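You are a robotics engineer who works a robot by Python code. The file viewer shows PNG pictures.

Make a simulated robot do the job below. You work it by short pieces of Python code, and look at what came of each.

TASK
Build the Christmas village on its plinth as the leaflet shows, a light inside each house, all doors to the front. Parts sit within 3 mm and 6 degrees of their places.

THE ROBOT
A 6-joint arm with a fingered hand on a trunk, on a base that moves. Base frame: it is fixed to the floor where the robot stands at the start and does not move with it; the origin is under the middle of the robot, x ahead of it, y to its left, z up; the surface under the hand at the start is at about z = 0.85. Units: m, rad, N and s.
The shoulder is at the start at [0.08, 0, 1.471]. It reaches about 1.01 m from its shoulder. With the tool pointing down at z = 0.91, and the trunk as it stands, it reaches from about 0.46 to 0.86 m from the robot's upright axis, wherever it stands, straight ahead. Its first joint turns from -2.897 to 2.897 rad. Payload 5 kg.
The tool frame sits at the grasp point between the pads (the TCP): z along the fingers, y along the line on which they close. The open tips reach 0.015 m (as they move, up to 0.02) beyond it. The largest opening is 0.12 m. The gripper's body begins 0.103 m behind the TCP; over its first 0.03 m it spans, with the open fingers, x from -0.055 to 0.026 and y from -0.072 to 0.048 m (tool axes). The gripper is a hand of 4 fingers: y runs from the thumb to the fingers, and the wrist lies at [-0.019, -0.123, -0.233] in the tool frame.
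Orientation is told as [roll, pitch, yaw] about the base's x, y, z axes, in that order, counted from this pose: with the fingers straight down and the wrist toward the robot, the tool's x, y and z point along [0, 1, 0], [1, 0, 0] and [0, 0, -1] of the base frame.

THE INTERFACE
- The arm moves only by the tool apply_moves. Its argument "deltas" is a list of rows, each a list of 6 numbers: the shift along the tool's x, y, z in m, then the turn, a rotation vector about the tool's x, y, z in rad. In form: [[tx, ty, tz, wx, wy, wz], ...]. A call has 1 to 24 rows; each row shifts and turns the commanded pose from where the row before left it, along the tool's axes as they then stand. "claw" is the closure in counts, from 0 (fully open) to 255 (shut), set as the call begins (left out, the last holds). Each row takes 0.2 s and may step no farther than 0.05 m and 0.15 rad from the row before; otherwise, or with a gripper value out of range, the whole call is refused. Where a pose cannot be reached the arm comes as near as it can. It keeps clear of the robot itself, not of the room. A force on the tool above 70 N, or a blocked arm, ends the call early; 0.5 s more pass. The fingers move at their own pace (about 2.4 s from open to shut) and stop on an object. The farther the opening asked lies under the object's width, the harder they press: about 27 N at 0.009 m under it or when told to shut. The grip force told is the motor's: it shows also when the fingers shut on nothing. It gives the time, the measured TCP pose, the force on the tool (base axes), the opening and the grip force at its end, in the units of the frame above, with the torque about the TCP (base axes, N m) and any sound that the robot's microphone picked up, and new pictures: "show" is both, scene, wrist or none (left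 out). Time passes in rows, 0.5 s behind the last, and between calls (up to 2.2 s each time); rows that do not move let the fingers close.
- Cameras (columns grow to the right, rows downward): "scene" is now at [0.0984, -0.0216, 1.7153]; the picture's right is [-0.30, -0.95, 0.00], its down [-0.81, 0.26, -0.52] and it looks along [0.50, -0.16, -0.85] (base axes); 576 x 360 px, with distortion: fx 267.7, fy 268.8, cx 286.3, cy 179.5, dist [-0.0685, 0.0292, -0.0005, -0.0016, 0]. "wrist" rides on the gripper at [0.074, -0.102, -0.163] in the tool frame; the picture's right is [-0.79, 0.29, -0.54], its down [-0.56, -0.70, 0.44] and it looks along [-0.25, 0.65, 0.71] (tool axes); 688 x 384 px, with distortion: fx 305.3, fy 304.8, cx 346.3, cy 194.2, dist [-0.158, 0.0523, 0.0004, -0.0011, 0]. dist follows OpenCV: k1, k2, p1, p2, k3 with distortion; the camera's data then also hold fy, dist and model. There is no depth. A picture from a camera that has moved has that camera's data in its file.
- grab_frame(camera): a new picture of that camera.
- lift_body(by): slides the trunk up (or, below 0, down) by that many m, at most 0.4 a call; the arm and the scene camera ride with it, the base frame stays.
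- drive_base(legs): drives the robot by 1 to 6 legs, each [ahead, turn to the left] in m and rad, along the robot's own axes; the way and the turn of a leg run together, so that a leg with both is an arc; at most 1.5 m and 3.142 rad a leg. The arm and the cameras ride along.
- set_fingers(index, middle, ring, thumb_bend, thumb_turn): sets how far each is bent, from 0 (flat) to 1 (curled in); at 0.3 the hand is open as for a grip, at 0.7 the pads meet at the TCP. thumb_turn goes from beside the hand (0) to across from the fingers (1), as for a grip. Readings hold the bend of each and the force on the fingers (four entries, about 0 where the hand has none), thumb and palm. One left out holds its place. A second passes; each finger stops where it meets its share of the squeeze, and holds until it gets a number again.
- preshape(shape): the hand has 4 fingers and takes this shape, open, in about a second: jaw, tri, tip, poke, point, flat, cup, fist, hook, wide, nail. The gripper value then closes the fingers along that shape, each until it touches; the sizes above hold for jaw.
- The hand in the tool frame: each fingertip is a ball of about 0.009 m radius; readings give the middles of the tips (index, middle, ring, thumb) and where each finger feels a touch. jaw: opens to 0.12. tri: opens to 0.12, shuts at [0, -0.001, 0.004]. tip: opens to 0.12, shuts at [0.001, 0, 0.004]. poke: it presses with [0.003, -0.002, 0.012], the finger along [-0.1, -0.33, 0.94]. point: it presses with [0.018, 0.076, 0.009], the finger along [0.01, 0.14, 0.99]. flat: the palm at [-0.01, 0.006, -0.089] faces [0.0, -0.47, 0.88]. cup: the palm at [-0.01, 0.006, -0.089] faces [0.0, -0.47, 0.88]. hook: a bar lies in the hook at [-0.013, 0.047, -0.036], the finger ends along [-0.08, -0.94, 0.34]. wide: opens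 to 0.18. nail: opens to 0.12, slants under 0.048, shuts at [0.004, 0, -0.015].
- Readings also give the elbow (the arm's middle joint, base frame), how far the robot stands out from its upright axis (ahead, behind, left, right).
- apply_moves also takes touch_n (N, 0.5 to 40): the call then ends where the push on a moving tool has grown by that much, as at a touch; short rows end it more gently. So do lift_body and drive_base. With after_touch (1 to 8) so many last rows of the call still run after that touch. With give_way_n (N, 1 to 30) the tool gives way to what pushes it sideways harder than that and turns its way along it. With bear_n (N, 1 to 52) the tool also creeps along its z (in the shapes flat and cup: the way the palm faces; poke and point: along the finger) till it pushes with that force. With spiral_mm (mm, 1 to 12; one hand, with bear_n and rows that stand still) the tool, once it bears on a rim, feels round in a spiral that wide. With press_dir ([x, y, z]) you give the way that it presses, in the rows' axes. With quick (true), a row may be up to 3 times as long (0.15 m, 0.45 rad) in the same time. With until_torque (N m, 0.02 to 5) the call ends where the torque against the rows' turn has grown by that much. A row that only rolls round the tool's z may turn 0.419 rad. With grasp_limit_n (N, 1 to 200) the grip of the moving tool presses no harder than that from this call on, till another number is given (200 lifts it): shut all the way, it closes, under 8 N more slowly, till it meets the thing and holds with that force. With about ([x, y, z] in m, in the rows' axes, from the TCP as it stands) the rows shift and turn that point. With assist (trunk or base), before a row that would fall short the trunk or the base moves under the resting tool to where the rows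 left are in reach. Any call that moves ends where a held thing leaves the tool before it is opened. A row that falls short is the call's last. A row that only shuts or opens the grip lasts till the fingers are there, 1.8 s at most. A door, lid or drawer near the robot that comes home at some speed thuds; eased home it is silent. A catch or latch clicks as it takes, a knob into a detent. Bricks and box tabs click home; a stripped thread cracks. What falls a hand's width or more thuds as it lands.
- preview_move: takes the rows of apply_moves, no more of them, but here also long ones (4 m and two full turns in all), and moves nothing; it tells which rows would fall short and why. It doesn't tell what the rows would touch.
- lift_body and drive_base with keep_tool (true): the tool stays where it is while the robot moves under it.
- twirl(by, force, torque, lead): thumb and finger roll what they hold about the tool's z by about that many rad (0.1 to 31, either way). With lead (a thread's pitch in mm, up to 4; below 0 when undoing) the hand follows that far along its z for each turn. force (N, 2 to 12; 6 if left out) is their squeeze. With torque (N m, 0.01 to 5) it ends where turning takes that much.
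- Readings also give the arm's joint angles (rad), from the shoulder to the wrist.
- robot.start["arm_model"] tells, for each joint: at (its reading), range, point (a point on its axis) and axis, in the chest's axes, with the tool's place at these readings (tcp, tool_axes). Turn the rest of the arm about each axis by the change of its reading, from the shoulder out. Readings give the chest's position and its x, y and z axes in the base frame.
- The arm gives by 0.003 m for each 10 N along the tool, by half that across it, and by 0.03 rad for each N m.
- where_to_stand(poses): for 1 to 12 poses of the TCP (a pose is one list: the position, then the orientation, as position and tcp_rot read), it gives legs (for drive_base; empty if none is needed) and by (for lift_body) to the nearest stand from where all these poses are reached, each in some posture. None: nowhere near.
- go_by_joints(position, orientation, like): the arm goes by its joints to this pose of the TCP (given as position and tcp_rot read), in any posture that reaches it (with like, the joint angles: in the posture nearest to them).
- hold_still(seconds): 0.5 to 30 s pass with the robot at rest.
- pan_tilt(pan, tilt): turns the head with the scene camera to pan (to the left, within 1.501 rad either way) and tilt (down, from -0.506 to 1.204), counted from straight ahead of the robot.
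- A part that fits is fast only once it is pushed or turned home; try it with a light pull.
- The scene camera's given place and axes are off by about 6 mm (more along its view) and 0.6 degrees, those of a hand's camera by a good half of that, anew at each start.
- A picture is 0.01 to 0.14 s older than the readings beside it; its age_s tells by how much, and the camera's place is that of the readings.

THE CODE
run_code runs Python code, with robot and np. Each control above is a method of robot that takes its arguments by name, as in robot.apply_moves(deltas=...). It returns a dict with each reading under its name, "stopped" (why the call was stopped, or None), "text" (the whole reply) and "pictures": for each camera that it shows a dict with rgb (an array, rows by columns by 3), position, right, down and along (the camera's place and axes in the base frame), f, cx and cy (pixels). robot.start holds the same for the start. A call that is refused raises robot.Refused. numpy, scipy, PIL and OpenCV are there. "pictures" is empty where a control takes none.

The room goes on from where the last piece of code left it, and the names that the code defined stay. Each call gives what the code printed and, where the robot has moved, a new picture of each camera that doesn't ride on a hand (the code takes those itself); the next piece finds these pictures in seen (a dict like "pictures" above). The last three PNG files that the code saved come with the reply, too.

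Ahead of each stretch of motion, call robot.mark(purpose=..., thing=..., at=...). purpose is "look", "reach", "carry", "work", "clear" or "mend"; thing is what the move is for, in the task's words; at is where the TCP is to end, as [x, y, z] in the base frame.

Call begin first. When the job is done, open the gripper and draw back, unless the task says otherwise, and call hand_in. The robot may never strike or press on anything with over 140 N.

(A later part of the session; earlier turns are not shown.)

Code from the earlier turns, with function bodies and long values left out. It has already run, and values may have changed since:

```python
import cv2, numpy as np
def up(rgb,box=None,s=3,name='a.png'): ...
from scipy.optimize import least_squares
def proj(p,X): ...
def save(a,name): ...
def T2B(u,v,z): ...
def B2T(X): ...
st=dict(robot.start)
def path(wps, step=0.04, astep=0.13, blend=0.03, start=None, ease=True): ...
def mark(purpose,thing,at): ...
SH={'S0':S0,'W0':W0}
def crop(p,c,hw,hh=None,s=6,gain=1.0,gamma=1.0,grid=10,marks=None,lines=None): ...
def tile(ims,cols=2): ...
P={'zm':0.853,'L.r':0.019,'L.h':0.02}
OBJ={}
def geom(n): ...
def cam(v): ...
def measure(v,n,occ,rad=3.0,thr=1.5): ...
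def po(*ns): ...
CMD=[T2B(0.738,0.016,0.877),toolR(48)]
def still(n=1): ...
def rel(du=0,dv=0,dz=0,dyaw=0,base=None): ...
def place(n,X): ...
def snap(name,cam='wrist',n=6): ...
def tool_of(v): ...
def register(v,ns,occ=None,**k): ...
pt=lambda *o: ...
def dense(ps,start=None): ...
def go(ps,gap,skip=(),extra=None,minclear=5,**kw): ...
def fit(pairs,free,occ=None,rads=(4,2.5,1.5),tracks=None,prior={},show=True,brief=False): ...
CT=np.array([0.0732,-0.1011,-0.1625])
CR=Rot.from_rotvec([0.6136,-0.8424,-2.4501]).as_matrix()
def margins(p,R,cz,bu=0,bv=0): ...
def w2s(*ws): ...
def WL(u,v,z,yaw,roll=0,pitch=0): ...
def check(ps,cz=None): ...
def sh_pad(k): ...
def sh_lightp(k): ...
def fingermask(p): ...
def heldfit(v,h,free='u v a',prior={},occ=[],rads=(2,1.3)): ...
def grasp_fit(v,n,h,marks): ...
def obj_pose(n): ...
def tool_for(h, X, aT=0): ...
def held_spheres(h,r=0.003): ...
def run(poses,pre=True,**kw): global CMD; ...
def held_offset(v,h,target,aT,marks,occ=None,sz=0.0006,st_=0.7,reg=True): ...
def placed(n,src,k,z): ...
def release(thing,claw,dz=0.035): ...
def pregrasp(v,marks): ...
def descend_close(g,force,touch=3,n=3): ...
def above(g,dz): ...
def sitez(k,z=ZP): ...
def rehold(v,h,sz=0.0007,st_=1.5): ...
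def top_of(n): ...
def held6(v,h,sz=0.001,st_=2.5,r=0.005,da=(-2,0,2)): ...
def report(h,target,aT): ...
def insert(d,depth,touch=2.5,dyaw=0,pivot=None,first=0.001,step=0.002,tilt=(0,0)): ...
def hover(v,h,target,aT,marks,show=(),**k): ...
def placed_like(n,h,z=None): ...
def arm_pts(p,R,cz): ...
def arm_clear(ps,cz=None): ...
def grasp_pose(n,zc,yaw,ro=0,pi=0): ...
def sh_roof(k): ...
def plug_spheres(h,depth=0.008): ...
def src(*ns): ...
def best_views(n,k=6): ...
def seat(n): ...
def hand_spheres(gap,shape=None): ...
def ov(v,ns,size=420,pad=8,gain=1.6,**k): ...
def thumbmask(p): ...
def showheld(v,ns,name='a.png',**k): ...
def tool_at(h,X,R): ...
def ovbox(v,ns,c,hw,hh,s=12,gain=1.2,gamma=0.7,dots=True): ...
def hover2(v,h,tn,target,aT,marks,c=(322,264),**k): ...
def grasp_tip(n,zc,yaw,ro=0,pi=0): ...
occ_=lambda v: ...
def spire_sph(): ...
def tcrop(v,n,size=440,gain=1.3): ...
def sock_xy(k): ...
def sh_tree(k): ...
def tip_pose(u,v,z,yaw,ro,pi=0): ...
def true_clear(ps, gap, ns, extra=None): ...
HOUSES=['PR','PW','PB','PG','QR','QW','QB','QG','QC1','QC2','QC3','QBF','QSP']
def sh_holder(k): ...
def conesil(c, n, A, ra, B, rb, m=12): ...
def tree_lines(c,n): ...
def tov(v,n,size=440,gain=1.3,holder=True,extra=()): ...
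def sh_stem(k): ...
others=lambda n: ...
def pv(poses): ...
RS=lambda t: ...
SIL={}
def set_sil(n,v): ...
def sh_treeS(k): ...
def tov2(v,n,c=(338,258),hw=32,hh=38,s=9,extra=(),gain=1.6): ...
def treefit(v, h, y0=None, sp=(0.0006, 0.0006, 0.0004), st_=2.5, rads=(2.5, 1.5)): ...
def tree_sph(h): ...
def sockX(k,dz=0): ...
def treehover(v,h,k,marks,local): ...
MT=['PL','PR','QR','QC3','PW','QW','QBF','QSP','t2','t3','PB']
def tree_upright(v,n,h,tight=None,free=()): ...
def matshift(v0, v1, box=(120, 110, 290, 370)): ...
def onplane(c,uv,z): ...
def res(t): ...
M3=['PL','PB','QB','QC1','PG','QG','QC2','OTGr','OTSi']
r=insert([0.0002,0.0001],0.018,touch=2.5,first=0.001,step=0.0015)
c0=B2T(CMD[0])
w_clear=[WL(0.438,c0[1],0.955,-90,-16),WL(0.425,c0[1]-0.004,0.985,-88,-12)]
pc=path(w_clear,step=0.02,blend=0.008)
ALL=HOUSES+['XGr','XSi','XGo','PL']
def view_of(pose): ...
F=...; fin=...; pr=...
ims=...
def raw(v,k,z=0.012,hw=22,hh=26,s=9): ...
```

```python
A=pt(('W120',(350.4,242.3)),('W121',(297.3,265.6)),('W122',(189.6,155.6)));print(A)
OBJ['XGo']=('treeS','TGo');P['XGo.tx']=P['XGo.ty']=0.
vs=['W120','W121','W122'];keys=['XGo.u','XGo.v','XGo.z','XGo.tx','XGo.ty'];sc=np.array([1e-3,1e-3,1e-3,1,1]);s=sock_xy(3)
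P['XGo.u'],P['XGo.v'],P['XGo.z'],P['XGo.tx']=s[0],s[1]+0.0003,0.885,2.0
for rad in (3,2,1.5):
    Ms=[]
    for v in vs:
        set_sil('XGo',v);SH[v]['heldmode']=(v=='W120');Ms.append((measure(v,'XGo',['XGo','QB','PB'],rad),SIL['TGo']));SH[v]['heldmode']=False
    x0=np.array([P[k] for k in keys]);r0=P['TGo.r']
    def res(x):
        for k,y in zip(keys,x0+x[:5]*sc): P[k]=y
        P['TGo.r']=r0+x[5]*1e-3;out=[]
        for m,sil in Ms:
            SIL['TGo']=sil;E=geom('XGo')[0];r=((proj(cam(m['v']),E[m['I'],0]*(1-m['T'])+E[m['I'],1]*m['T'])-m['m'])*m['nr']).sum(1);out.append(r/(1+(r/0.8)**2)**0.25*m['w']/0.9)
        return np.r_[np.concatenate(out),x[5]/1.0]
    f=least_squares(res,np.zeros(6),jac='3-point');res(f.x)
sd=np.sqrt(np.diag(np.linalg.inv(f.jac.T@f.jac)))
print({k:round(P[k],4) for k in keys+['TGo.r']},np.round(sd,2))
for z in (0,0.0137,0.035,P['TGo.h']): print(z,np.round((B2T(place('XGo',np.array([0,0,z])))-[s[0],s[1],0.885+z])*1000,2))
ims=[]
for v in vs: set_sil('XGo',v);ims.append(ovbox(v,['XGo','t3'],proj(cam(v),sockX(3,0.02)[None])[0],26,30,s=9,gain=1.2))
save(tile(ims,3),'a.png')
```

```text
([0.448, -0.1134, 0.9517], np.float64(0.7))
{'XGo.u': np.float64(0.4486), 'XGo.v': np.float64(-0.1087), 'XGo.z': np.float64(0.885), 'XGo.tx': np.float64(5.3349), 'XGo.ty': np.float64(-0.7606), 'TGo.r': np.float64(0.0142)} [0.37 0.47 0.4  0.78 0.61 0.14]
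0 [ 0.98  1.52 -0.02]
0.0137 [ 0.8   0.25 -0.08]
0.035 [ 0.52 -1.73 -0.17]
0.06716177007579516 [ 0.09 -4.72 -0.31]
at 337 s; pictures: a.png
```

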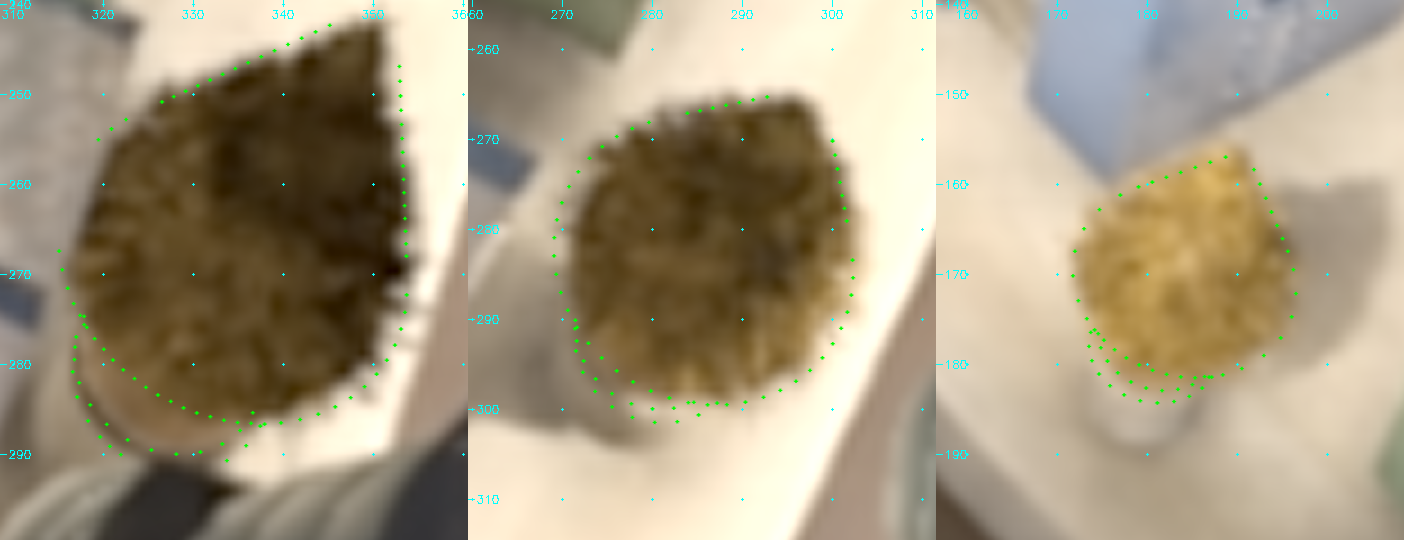

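```python
def multifit(n,vs,keys,prior={},occ=(),rads=(3,2,1.5),tight=()):
    k=OBJ[n][1];sc=np.array([1. if x.split('.')[1] in('tx','ty') else 1e-3 for x in keys])
    for rad in rads:
        Ms=[]
        for v in vs:
            set_sil(n,v);SH[v]['heldmode']=v in tight;m=measure(v,n,[n]+list(occ),rad);SH[v]['heldmode']=False
            if m is not None and len(m['I']): Ms.append((m,SIL[k]))
        x0=np.array([P[x] for x in keys])
        def res(x):
            for kk,y in zip(keys,x0+x*sc): P[kk]=y
            out=[]
            for m,sil in Ms:
                SIL[k]=sil;E=geom(n)[0];r=((proj(cam(m['v']),E[m['I'],0]*(1-m['T'])+E[m['I'],1]*m['T'])-m['m'])*m['nr']).sum(1);out.append(r/(1+(r/0.8)**2)**0.25*m['w']/0.9)
            return np.r_[np.concatenate(out),[(P[kk]-a)/b for kk,(a,b) in prior.items()]]
        f=least_squares(res,np.zeros(len(keys)),jac='3-point');res(f.x)
    sd=np.sqrt(np.diag(np.linalg.inv(f.jac.T@f.jac)));print(' '.join('%s=%.2f(%.2f)'%(x,P[x]/c,e) for x,c,e in zip(keys,sc,sd)),'rms',round(float(np.sqrt(np.mean(f.fun**2))),2))
# shape of the gold crown from the views in its holder
OBJ['cGo']=('treeS','TGo');P['cGo.u'],P['cGo.v'],P['cGo.z'],P['cGo.a'],P['cGo.tx'],P['cGo.ty']=0.585,-0.3185,0.862,0.,0.,0.
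multifit('cGo',['W21','W19','W14','W13','W29','W66','W67','W74','W93','W95','W96'],['cGo.u','cGo.v','cGo.tx','cGo.ty','TGo.r','TGo.z0','TGo.ra'])
del OBJ['cGo']
K=lambda n:[n+'.'+x for x in('u','v','z','tx','ty')]
s=sock_xy(3);multifit('XGo',['W120','W121','W122'],K('XGo'),occ=['QB','PB'],tight=['W120'])
print([np.round((B2T(place('XGo',np.array([0,0,z])))-[s[0],s[1],0.885+z])*1000,2) for z in (0.0137,0.035,P['TGo.h'])])
for n,k,vs in (('XSi',2,['W108','W109','W122']),('XGr',1,['W101','W102','W122'])):
    OBJ[n]=('treeS',OBJ[n][1]);P[n+'.tx']=P[n+'.ty']=0.;s=sock_xy(k)
    for v in vs[:2]:
        SH[v]['tight']=SH['W94']['tight']
    if n=='XGr': register('W102',MT)
    multifit(n,vs,K(n),tight=vs[:2]);print([np.round((B2T(place(n,np.array([0,0,z])))-[s[0],s[1],0.885+z])*1000,2) for z in (0.0137,0.035,P[OBJ[n][1]+'.h'])])
```

```text
cGo.u=585.30(0.17) cGo.v=-318.55(0.16) cGo.tx=-0.29(0.25) cGo.ty=0.29(0.29) TGo.r=13.89(0.09) TGo.z0=31.12(0.19) TGo.ra=0.70(0.17) rms 0.58
XGo.u=448.68(0.37) XGo.v=-108.51(0.47) XGo.z=885.06(0.44) XGo.tx=5.82(0.85) XGo.ty=-1.10(0.63) rms 0.68
[array([ 0.83,  0.33, -0.01]), array([ 0.43, -1.83, -0.12]), array([-0.19, -5.09, -0.29])]
XSi.u=448.06(0.23) XSi.v=1.79(0.34) XSi.z=884.59(0.30) XSi.tx=0.00(0.41) XSi.ty=0.23(0.21) rms 0.58
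[array([ 0.06,  0.23, -0.41]), array([ 0.15,  0.23, -0.41]), array([ 0.43,  0.22, -0.41])]
coarse W102 [ 1.5 -1.   1. ] 4.93
W102.e0=1.42(0.15) W102.e1=-1.41(0.16) W102.e2=0.47(0.11) W102.e3=-0.88(0.70) W102.e4=0.58(0.61) W102.e5=0.78(0.56)
W102/PL:n131,0.15 W102/PR:n32,0.78 W102/QR:n280,0.22 W102/QC3:n85,0.43 W102/PW:n93,0.31 W102/QW:n95,0.64 W102/QBF:n24,0.25 W102/QSP:n47,0.39 W102/t2:n14,0.16 W102/t3:n21,0.22 W102/PB:n36,0.32
XGr.u=448.53(0.33) XGr.v=131.61(0.36) XGr.z=884.82(0.27) XGr.tx=-1.91(0.53) XGr.ty=0.42(0.40) rms 0.61
[array([ 0.01, -1.27, -0.19]), array([ 0.17, -0.56, -0.2 ]), array([ 0.53,  1.03, -0.23])]
at 337 s; pictures: none, as the robot has not moved
```

```python
for n in ['XGr','XSi','XGo']: OBJ[n]=('tree',OBJ[n][1])
s=sock_xy(3);gM=tip_pose(s[0],s[1],0.885+0.0395,-90,-17);g0=B2T(gM[0])
p1=path([WL(0.412,-0.16,1.05,-60,-8),WL(0.425,g0[1]-0.002,0.985,-88,-12),WL(0.437,g0[1],0.957,-90,-16.5)],step=0.045,astep=0.14,blend=0.02)
p2=path([above(gM,0.012),gM],start=p1[-1],step=0.008,blend=0.004,ease=False)
ALL=HOUSES+['XGr','XSi','XGo','PL']
print(len(p1),len(p2),pv(p1+p2),true_clear(dense(p1[:8]),0.12,ALL),true_clear(p1[8:],0.07,ALL),true_clear(p2,0.044,ALL))
assert pv(p1+p2)=='ok' and len(p1+p2)<=24
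mark('mend','gold tree',gM[0])
run(p1+p2,claw=158)
snap('W123',n=10);SH['W123']['tight']=SH['W94']['tight'];register('W123',M3)
tp,tR=tool_of('W123');ax=tR.T@(T2B(s[0],s[1],0.885+0.0395)-tp);print('socket axis in tool',np.round(ax*1000,2),st['fingertips'])
OBJ['XGo']=('treeS','TGo');set_sil('XGo','W123');save(ovbox('W123',['XGo','t3'],(336,264),30,32,s=10,gain=1.3),'a.png')
```

```text
15 4 ok [('QG', np.float64(62.4)), ('QC2', np.float64(68.2)), ('PG', np.float64(91.9))] [('QG', np.float64(12.6)), ('PG', np.float64(14.2)), ('PB', np.float64(16.7))] [('PG', np.float64(5.6)), ('QG', np.float64(5.8)), ('PB', np.float64(7.9))]
t 340.9 T [ 0.4447 -0.1102  0.9275] rpyT [ 16.73   0.   -90.12] F [0.8, -0.5, -0.2] tq [-0.02, 0.0, 0.0] gap 0.0454 grip 0.1 ff [0.0, 0.0, 0.0, 0.1, 0.1, 0.1] chest 1.5244 stopped: None {}
coarse W123 [ 1. -1.  0.] 5.14
W123.e0=0.90(0.08) W123.e1=-0.90(0.07) W123.e2=0.27(0.08) W123.e3=-1.04(0.54) W123.e4=2.02(0.56) W123.e5=2.30(0.62)
W123/PL:n66,0.15 W123/PB:n33,0.23 W123/QB:n341,0.32 W123/QC1:n115,0.31 W123/PG:n27,0.52 W123/QG:n161,0.54 W123/QC2:n59,0.90 W123/OTGr:n5,0.08
socket axis in tool [ 1.58 -2.03  4.87] [[0.0009, 0.0319, 0.0049], [-0.0112, -0.0033, -0.0545], [-0.0326, -0.0086, -0.0653], [0.0002, -0.0337, 0.0044]]
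at 341 s; pictures: scene, a.png
```

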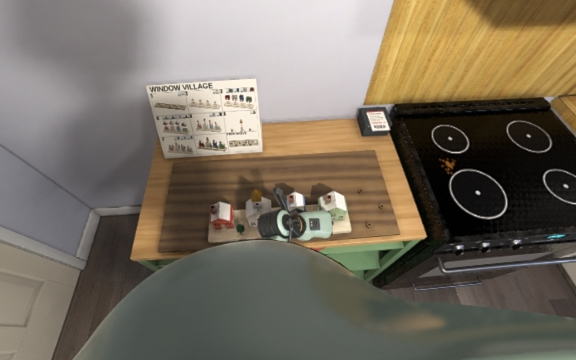

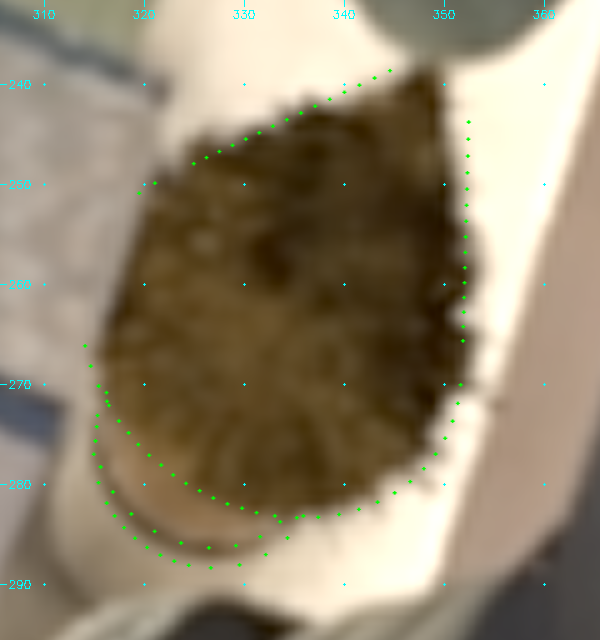

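```python
r=run(still(3),claw=196,grasp_limit_n=2);print(r['fingertips'],r['touch'])
snap('W124',n=10);SH['W124']['tight']=SH['W95']['tight'];cam('W124');register('W124',M3)
keep={k:P['XGo.'+k] for k in('u','v','z','tx','ty')}
def upright_model():
    s=sock_xy(3);P['XGo.u'],P['XGo.v'],P['XGo.z'],P['XGo.tx'],P['XGo.ty']=s[0]+0.0003,s[1],0.885,0.,0.
upright_model();set_sil('XGo','W124')
save(tile([ovbox('W123',['XGo','t3'],(336,264),30,32,s=10,gain=1.3),ovbox('W124',['XGo','t3'],(336,264),30,32,s=10,gain=1.3)]),'a.png')
```

```text
t 342.5 T [ 0.4445 -0.1102  0.9276] rpyT [ 16.73   0.   -90.12] F [-0.1, 0.0, -1.0] tq [-0.02, -0.03, -0.04] gap 0.0271 grip 0.1 ff [0.0, 0.0, 0.0, 0.0, 0.0, 0.0] chest 1.5244 stopped: None {}
Traceback (most recent call last):
  File "code189", line 1, in <module>
    r=run(still(3),claw=196,grasp_limit_n=2);print(r['fingertips'],r['touch'])
                                                                   ~^^^^^^^^^
KeyError: 'touch'
at 343 s; pictures: scene
```

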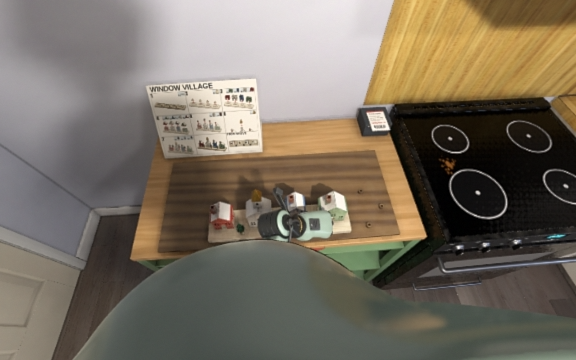

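```python
print(st['fingertips'])
snap('W124',n=10);SH['W124']['tight']=SH['W95']['tight'];cam('W124');register('W124',M3)
def upright_model():
    s=sock_xy(3);P['XGo.u'],P['XGo.v'],P['XGo.z'],P['XGo.tx'],P['XGo.ty']=s[0]+0.0003,s[1],0.885,0.,0.
upright_model();set_sil('XGo','W124')
save(tile([ovbox('W123',['XGo','t3'],(336,264),30,32,s=10,gain=1.3),ovbox('W124',['XGo','t3'],(336,264),30,32,s=10,gain=1.3)]),'a.png')
```

```text
[[0.0004, 0.0235, 0.0048], [-0.011, -0.0056, -0.0555], [-0.0326, -0.0086, -0.0653], [0.0002, -0.0242, 0.0039]]
coarse W124 [ 1.  -0.5  1. ] 5.14
W124.e0=0.82(0.09) W124.e1=-0.71(0.07) W124.e2=0.33(0.08) W124.e3=-1.01(0.55) W124.e4=2.35(0.57) W124.e5=2.48(0.62)
W124/PL:n64,0.14 W124/PB:n31,0.29 W124/QB:n339,0.32 W124/QC1:n116,0.34 W124/PG:n27,0.38 W124/QG:n162,0.59 W124/QC2:n61,0.97 W124/OTGr:n5,0.40
at 343 s; pictures: a.png
```

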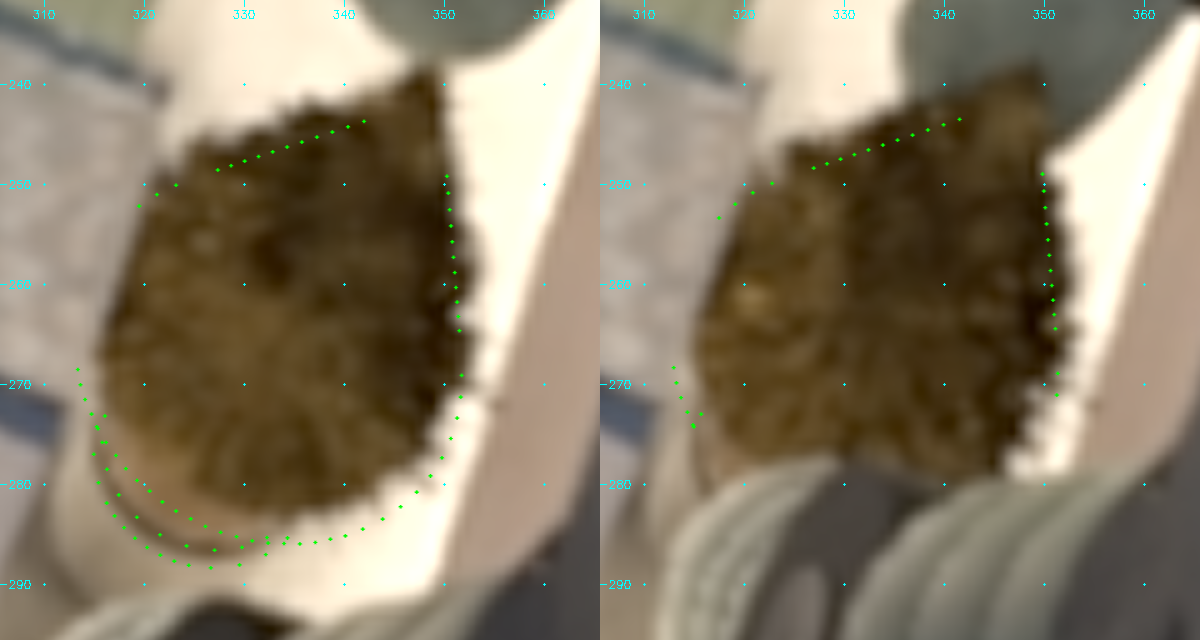

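```python
r=run([rel(dv=0.0005),rel(dv=0.001)]+[rel(dv=0.001)],claw=202,grasp_limit_n=2);print(r['fingertips'],r.get('touch'))
snap('W125',n=10);SH['W125']['tight']=SH['W95']['tight'];register('W125',M3)
set_sil('XGo','W125')
save(tile([ovbox('W124',['XGo','t3'],(336,264),30,32,s=10,gain=1.3),ovbox('W125',['XGo','t3'],(336,264),30,32,s=10,gain=1.3)]),'a.png')
```

```text
t 343.6 T [ 0.4446 -0.1104  0.9286] rpyT [ 16.73   0.   -90.12] F [0.2, -0.5, 0.7] tq [-0.01, -0.01, 0.01] gap 0.0228 grip 1.1 ff [1.2, 0.0, 0.1, 0.1, 1.1, 0.1] chest 1.5244 stopped: None {}
[[0.0012, 0.02, 0.0049], [-0.0108, -0.0046, -0.0594], [-0.0328, -0.0087, -0.0681], [-0.0007, -0.0224, 0.0041]] [[0.0004, 0.0124, 0.0071], None, None, [0.0001, -0.0132, 0.0071]]
coarse W125 [ 0.5 -0.5 -1. ] 5.26
W125.e0=0.09(0.09) W125.e1=-0.67(0.07) W125.e2=-1.08(0.08) W125.e3=-1.77(0.55) W125.e4=3.12(0.57) W125.e5=0.61(0.63)
W125/PL:n63,0.20 W125/PB:n32,0.27 W125/QB:n338,0.33 W125/QC1:n114,0.42 W125/PG:n26,0.18 W125/QG:n158,0.52 W125/QC2:n58,0.81 W125/OTGr:n5,0.28
at 344 s; pictures: scene, a.png
```

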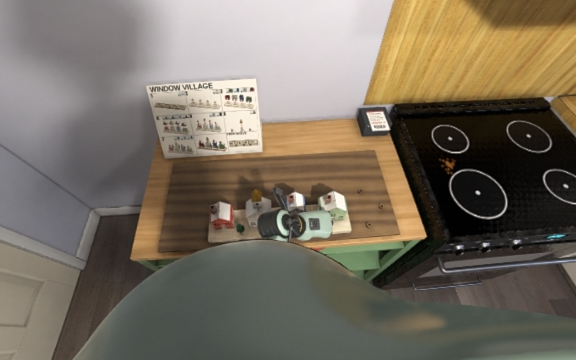

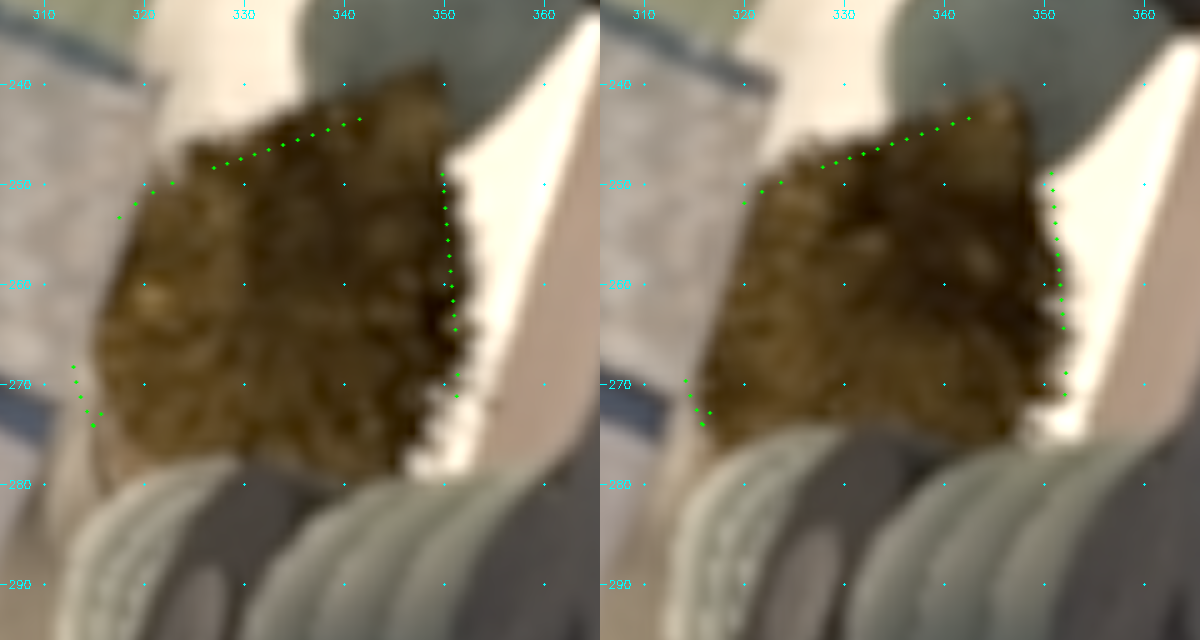

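```python
mark('clear','gold tree',F[0])
run(still(1),claw=158)
snap('W126',n=10);SH['W126']['tight']=SH['W94']['tight'];register('W126',M3);set_sil('XGo','W126')
save(tile([ovbox('W123',['XGo','t3'],(336,264),30,32,s=10,gain=1.3),ovbox('W126',['XGo','t3'],(336,264),30,32,s=10,gain=1.3),ovbox('W126',[],(336,264),30,32,s=10,gain=1.3,dots=False)],3),'a.png')
s=sock_xy(3)
for v in ['W123','W126']:
    upright_model();multifit('XGo',[v],K('XGo'),prior={'XGo.z':(0.885,0.0003),'XGo.u':(s[0],0.001),'XGo.v':(s[1],0.001)},occ=['QB','PB'],tight=[v])
    print([np.round((B2T(place('XGo',np.array([0,0,z])))-[s[0],s[1],0.885+z])*1000,2) for z in (0.0137,0.035,P['TGo.h'])])
```

```text
t 345.2 T [ 0.4446 -0.1104  0.9282] rpyT [ 1.673e+01  6.000e-02 -9.012e+01] F [0.3, 0.0, -0.2] tq [-0.02, -0.01, -0.02] gap 0.0435 grip 0.1 ff [0.0, 0.0, 0.0, 0.0, 0.0, 0.1] chest 1.5244 stopped: None {}
coarse W126 [ 0.5 -0.5 -1. ] 5.34
W126.e0=0.24(0.09) W126.e1=-0.68(0.07) W126.e2=-1.14(0.08) W126.e3=-1.48(0.54) W126.e4=2.91(0.57) W126.e5=0.63(0.63)
W126/PL:n63,0.25 W126/PB:n34,0.25 W126/QB:n337,0.33 W126/QC1:n113,0.39 W126/PG:n25,0.20 W126/QG:n161,0.54 W126/QC2:n61,0.77 W126/OTGr:n5,0.23
XGo.u=448.09(0.46) XGo.v=-107.93(0.57) XGo.z=884.92(0.30) XGo.tx=6.54(1.02) XGo.ty=0.17(0.70) rms 0.76
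[array([ 0.55,  0.73, -0.17]), array([ 0.61, -1.69, -0.31]), array([ 0.7 , -5.36, -0.52])]
XGo.u=448.18(0.50) XGo.v=-108.64(0.52) XGo.z=884.96(0.30) XGo.tx=2.55(0.94) XGo.ty=-0.63(0.78) rms 0.7
[array([ 0.45,  0.98, -0.06]), array([ 0.22,  0.03, -0.08]), array([-0.14, -1.4 , -0.12])]
at 345 s; pictures: scene, a.png
```

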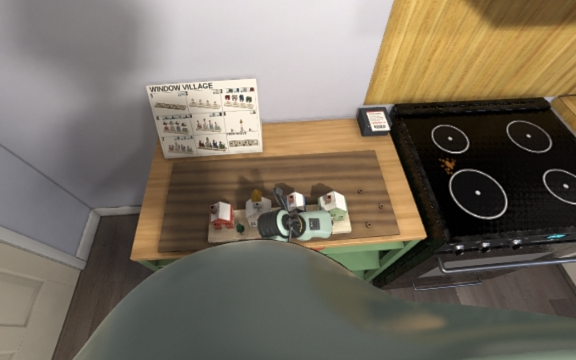

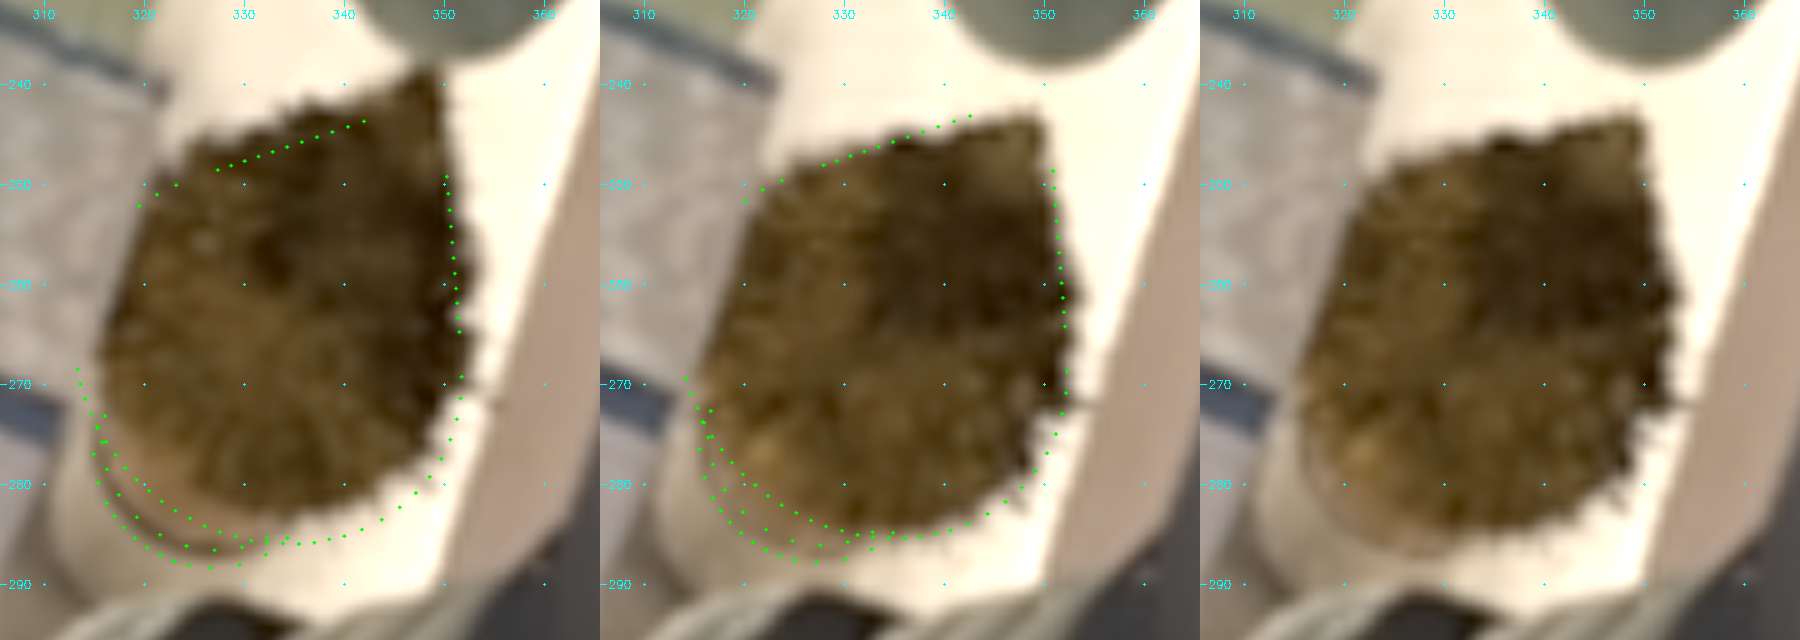

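```python
upright_model();OBJ['XGo']=('tree','TGo');c0=B2T(CMD[0])
pc=path([WL(0.438,c0[1],0.955,-90,-16),WL(0.425,c0[1]-0.004,0.985,-88,-12)],step=0.02,blend=0.008)
F=WL(0.40,-0.28,1.09,14,0,0);pr=path([WL(0.412,-0.16,1.05,-60,-8),F],start=pc[-1],step=0.045,astep=0.14)
print(pv(pc+pr),true_clear(dense(pc),0.044,ALL));assert pv(pc+pr)=='ok'
run(pc);snap('W127',n=10)
go(pr,0.06,claw=0)
snap('W128',n=10);snap('S128',cam='scene',n=10)
register('W127',['PL','PB','QB','QC1','PG','QG','QC2']);register('W128',['PL','PB','QB','PG','QG','PW','QW','QC1','QC2'])
OBJ['XGo']=('treeS','TGo');s=sock_xy(3);multifit('XGo',['W126','W127','W128'],K('XGo'),occ=['QB','PB'],tight=['W126'])
print([np.round((B2T(place('XGo',np.array([0,0,z])))-[s[0],s[1],0.885+z])*1000,2) for z in (0.0137,0.035,P['TGo.h'])])
upright_model();ims=[]
for v in ['W126','W127','W128']: set_sil('XGo',v);ims.append(ovbox(v,['XGo','t3'],proj(cam(v),sockX(3,0.02)[None])[0],26,30,s=8,gain=1.2))
save(tile(ims,3),'a.png');up(SH['W128']['rgb'],None,2,'b.png')
save(crop(cam('S128'),np.array([285,208]),85,35,s=8,gamma=0.9,gain=1.0,grid=50),'c.png')
```

```text
ok [('PG', np.float64(7.1)), ('QG', np.float64(7.4)), ('PB', np.float64(9.5))]
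t 346.7 T [ 0.4261 -0.114   0.9847] rpyT [ 1.209e+01 -6.000e-02 -8.800e+01] F [-1.1, 0.4, 0.7] tq [0.01, -0.02, -0.03] gap 0.0437 grip 0.0 ff [0.1, 0.0, 0.1, 0.0, 0.0, 0.1] chest 1.5244 stopped: None {}
rows 14 clear [('QG', 19), ('XSi', 24), ('PG', 25), ('QB', 31)] ik (0.044, 0.2976)
t 349.9 T [ 0.4002 -0.2798  1.0894] rpyT [ 0.   -0.23 14.04] F [0.0, 1.1, 0.0] tq [0.01, 0.02, 0.03] gap 0.1125 grip 0.1 ff [0.1, 0.1, 0.0, 0.0, 0.1, 0.0] chest 1.5244 stopped: None {}
coarse W127 [ 0.  -1.5 -1. ] 5.02
W127.e0=-0.28(0.16) W127.e1=-1.47(0.15) W127.e2=-0.58(0.13) W127.e3=-0.79(0.70) W127.e4=0.77(0.70) W127.e5=0.61(0.71)
W127/PL:n86,0.14 W127/PB:n41,0.25 W127/QB:n298,0.32 W127/QC1:n61,0.75 W127/PG:n61,0.65 W127/QG:n178,0.55 W127/QC2:n47,0.90
coarse W128 [0.5 0.  0. ] 4.72
W128.e0=0.34(0.31) W128.e1=-0.09(0.35) W128.e2=0.28(0.32) W128.e3=0.08(0.86) W128.e4=-0.40(0.89) W128.e5=-0.45(0.59)
W128/PL:n242,0.17 W128/PB:n61,0.20 W128/QB:n108,0.40 W128/PG:n49,0.53 W128/QG:n125,0.27 W128/PW:n64,0.35 W128/QW:n84,0.26 W128/QC1:n18,0.51 W128/QC2:n31,0.63
XGo.u=448.46(0.41) XGo.v=-108.32(0.41) XGo.z=885.00(0.42) XGo.tx=3.44(0.74) XGo.ty=-1.19(0.69) rms 0.61
[array([ 0.59,  1.09, -0.03]), array([ 0.15, -0.19, -0.07]), array([-0.52, -2.12, -0.13])]
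at 351 s; pictures: scene, a.png, b.png, c.png
```

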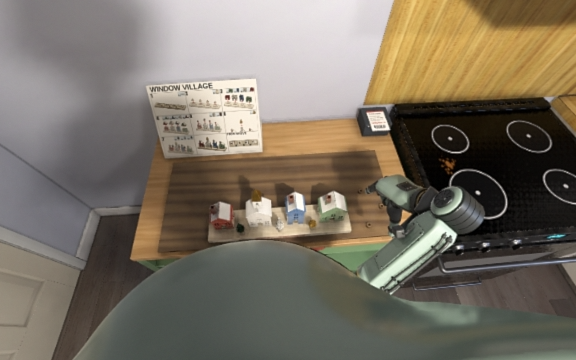

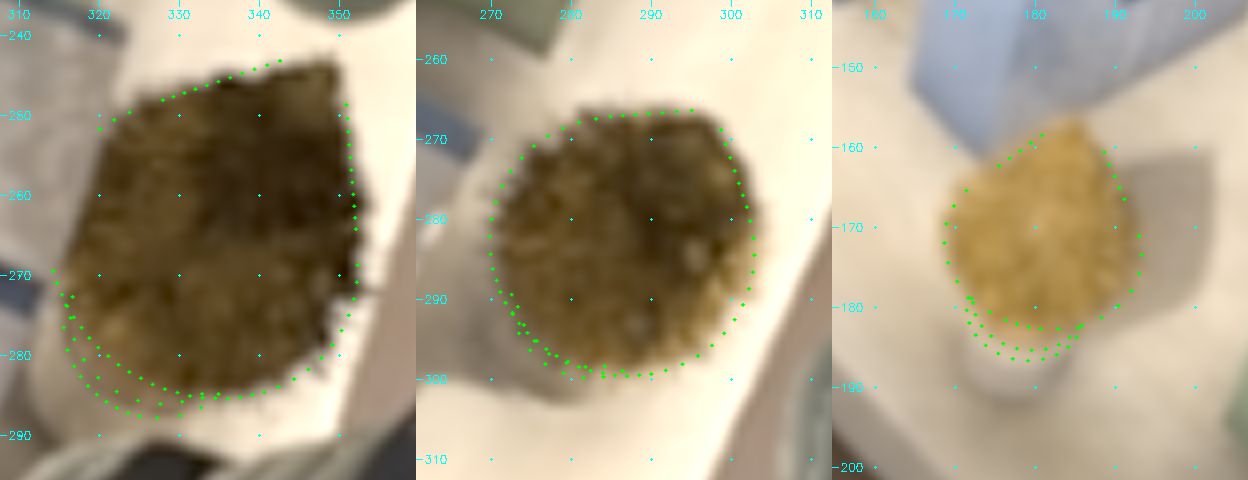

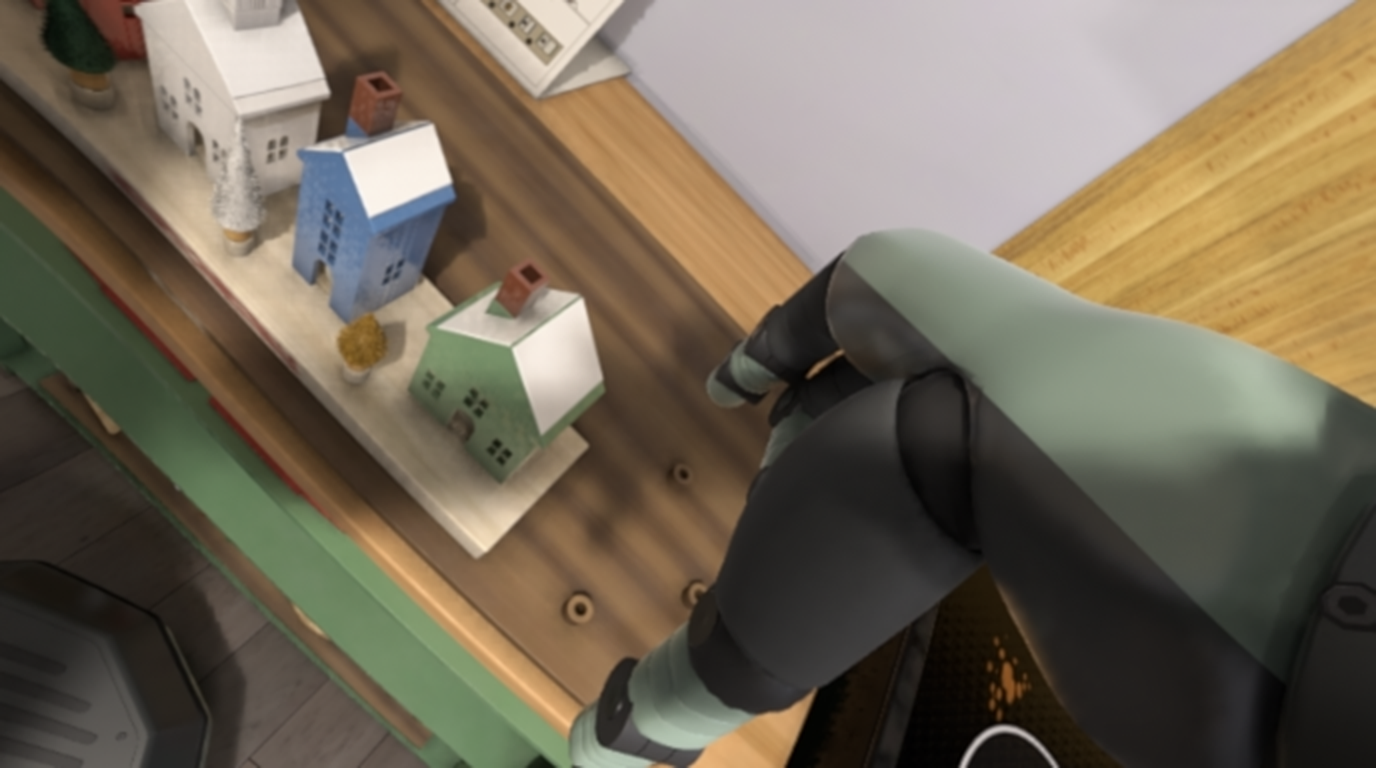

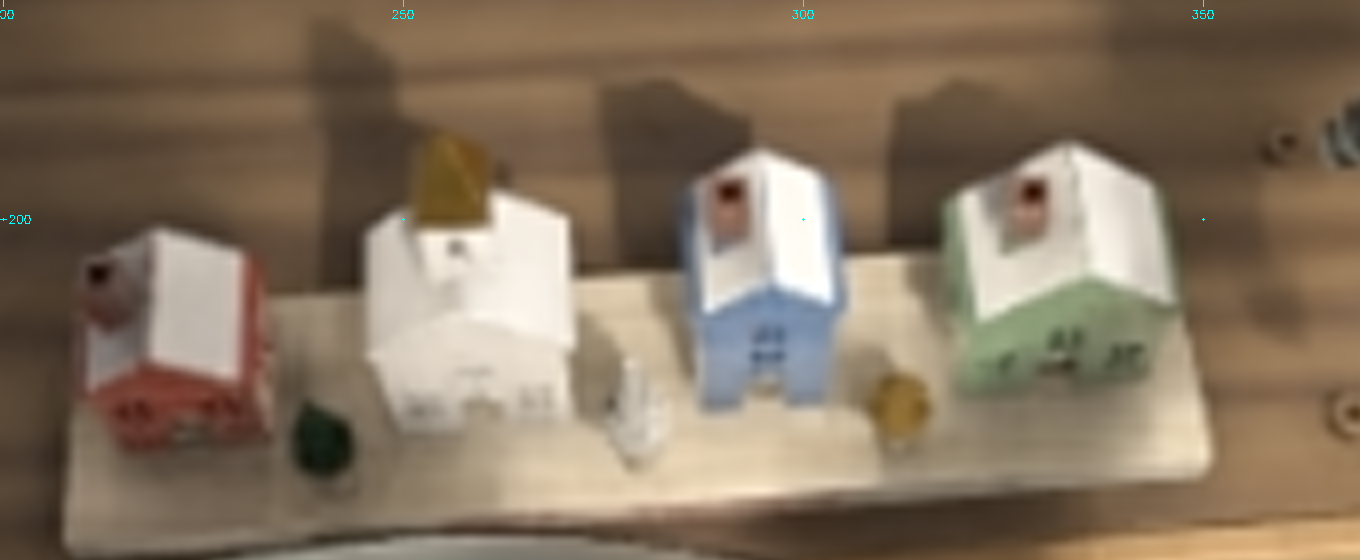

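```python
for n in ['XGr','XSi','XGo']: OBJ[n]=('tree',OBJ[n][1])
for n,vs,tgt in (('QC2',['W117','W118','W120','W106','W109','W122','W128','W82'],lambda:seat('QG')),('QC1',['W117','W118','W120','W106','W109','W122','W128','W80','W81','W90'],lambda:seat('QB')),('QC3',['W97','W98','W100','W90','W91','W102'],lambda:seat('QR')),('QBF',['W97','W100','W106','W107','W75','W85'],lambda:seat('QW')),('QSP',['W97','W106','W107','W109','W92'],lambda:top_of('QBF'))):
    P[n+'.tx']=P[n+'.ty']=0.
    fit([(v,n) for v in vs],po(n)+[n+'.z',n+'.tx',n+'.ty'],rads=(2.5,1.5,1.2),show=False)
    print(n,'offset mm',np.round(B2T(place(n,np.zeros(3))-tgt())*1000,1),'turn',round((P[n+'.a']+0.24+45)%90-45,1),'tilt',round(P[n+'.tx'],1),round(P[n+'.ty'],1))
for h,q,k in (('PR','QR','R'),('PW','QW','W'),('PB','QB','B'),('PG','QG','G')):
    pad=place('PL',np.array([P['PL.pu'],P['PL.v'+k],0]));print(h,np.round(B2T(place(h,np.zeros(3))-pad)[:2]*1000,1),round(P[h+'.a']-P['PL.a'],1),q,np.round(B2T(place(q,np.zeros(3))-top_of(h))*1000,1),round(P[q+'.a']-P['PL.a'],1))
```

```text
QC2 offset mm [ 0.7 -0.2  0.6] turn 1.4 tilt 0.1 -0.5
QC1 offset mm [-0.4  0.2  0.4] turn -0.2 tilt 0.1 0.0
QC3 offset mm [ 0.2  0.2 -0.4] turn -2.8 tilt -0.1 -0.4
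QBF offset mm [ 0.3 -0.4  0. ] turn -0.4 tilt 0.3 0.4
QSP offset mm [ 0.6 -0.6  0.7] turn -0.2 tilt -0.2 -0.2
PR [-0.1 -0.1] 0.4 QR [0.3 0.3 1.9] 0.0
PW [0.3 0.4] -0.7 QW [ 0.8 -0.7  0.4] -0.9
PB [0.5 0.2] -0.1 QB [-0.2  0.2  1.5] -0.2
PG [ 0.  -0.3] -0.0 QG [-0.3 -0.2  1.2] 1.0
at 351 s; pictures: none, as the robot has not moved
```

Request:
hand_in()

```text
Handed in.
```

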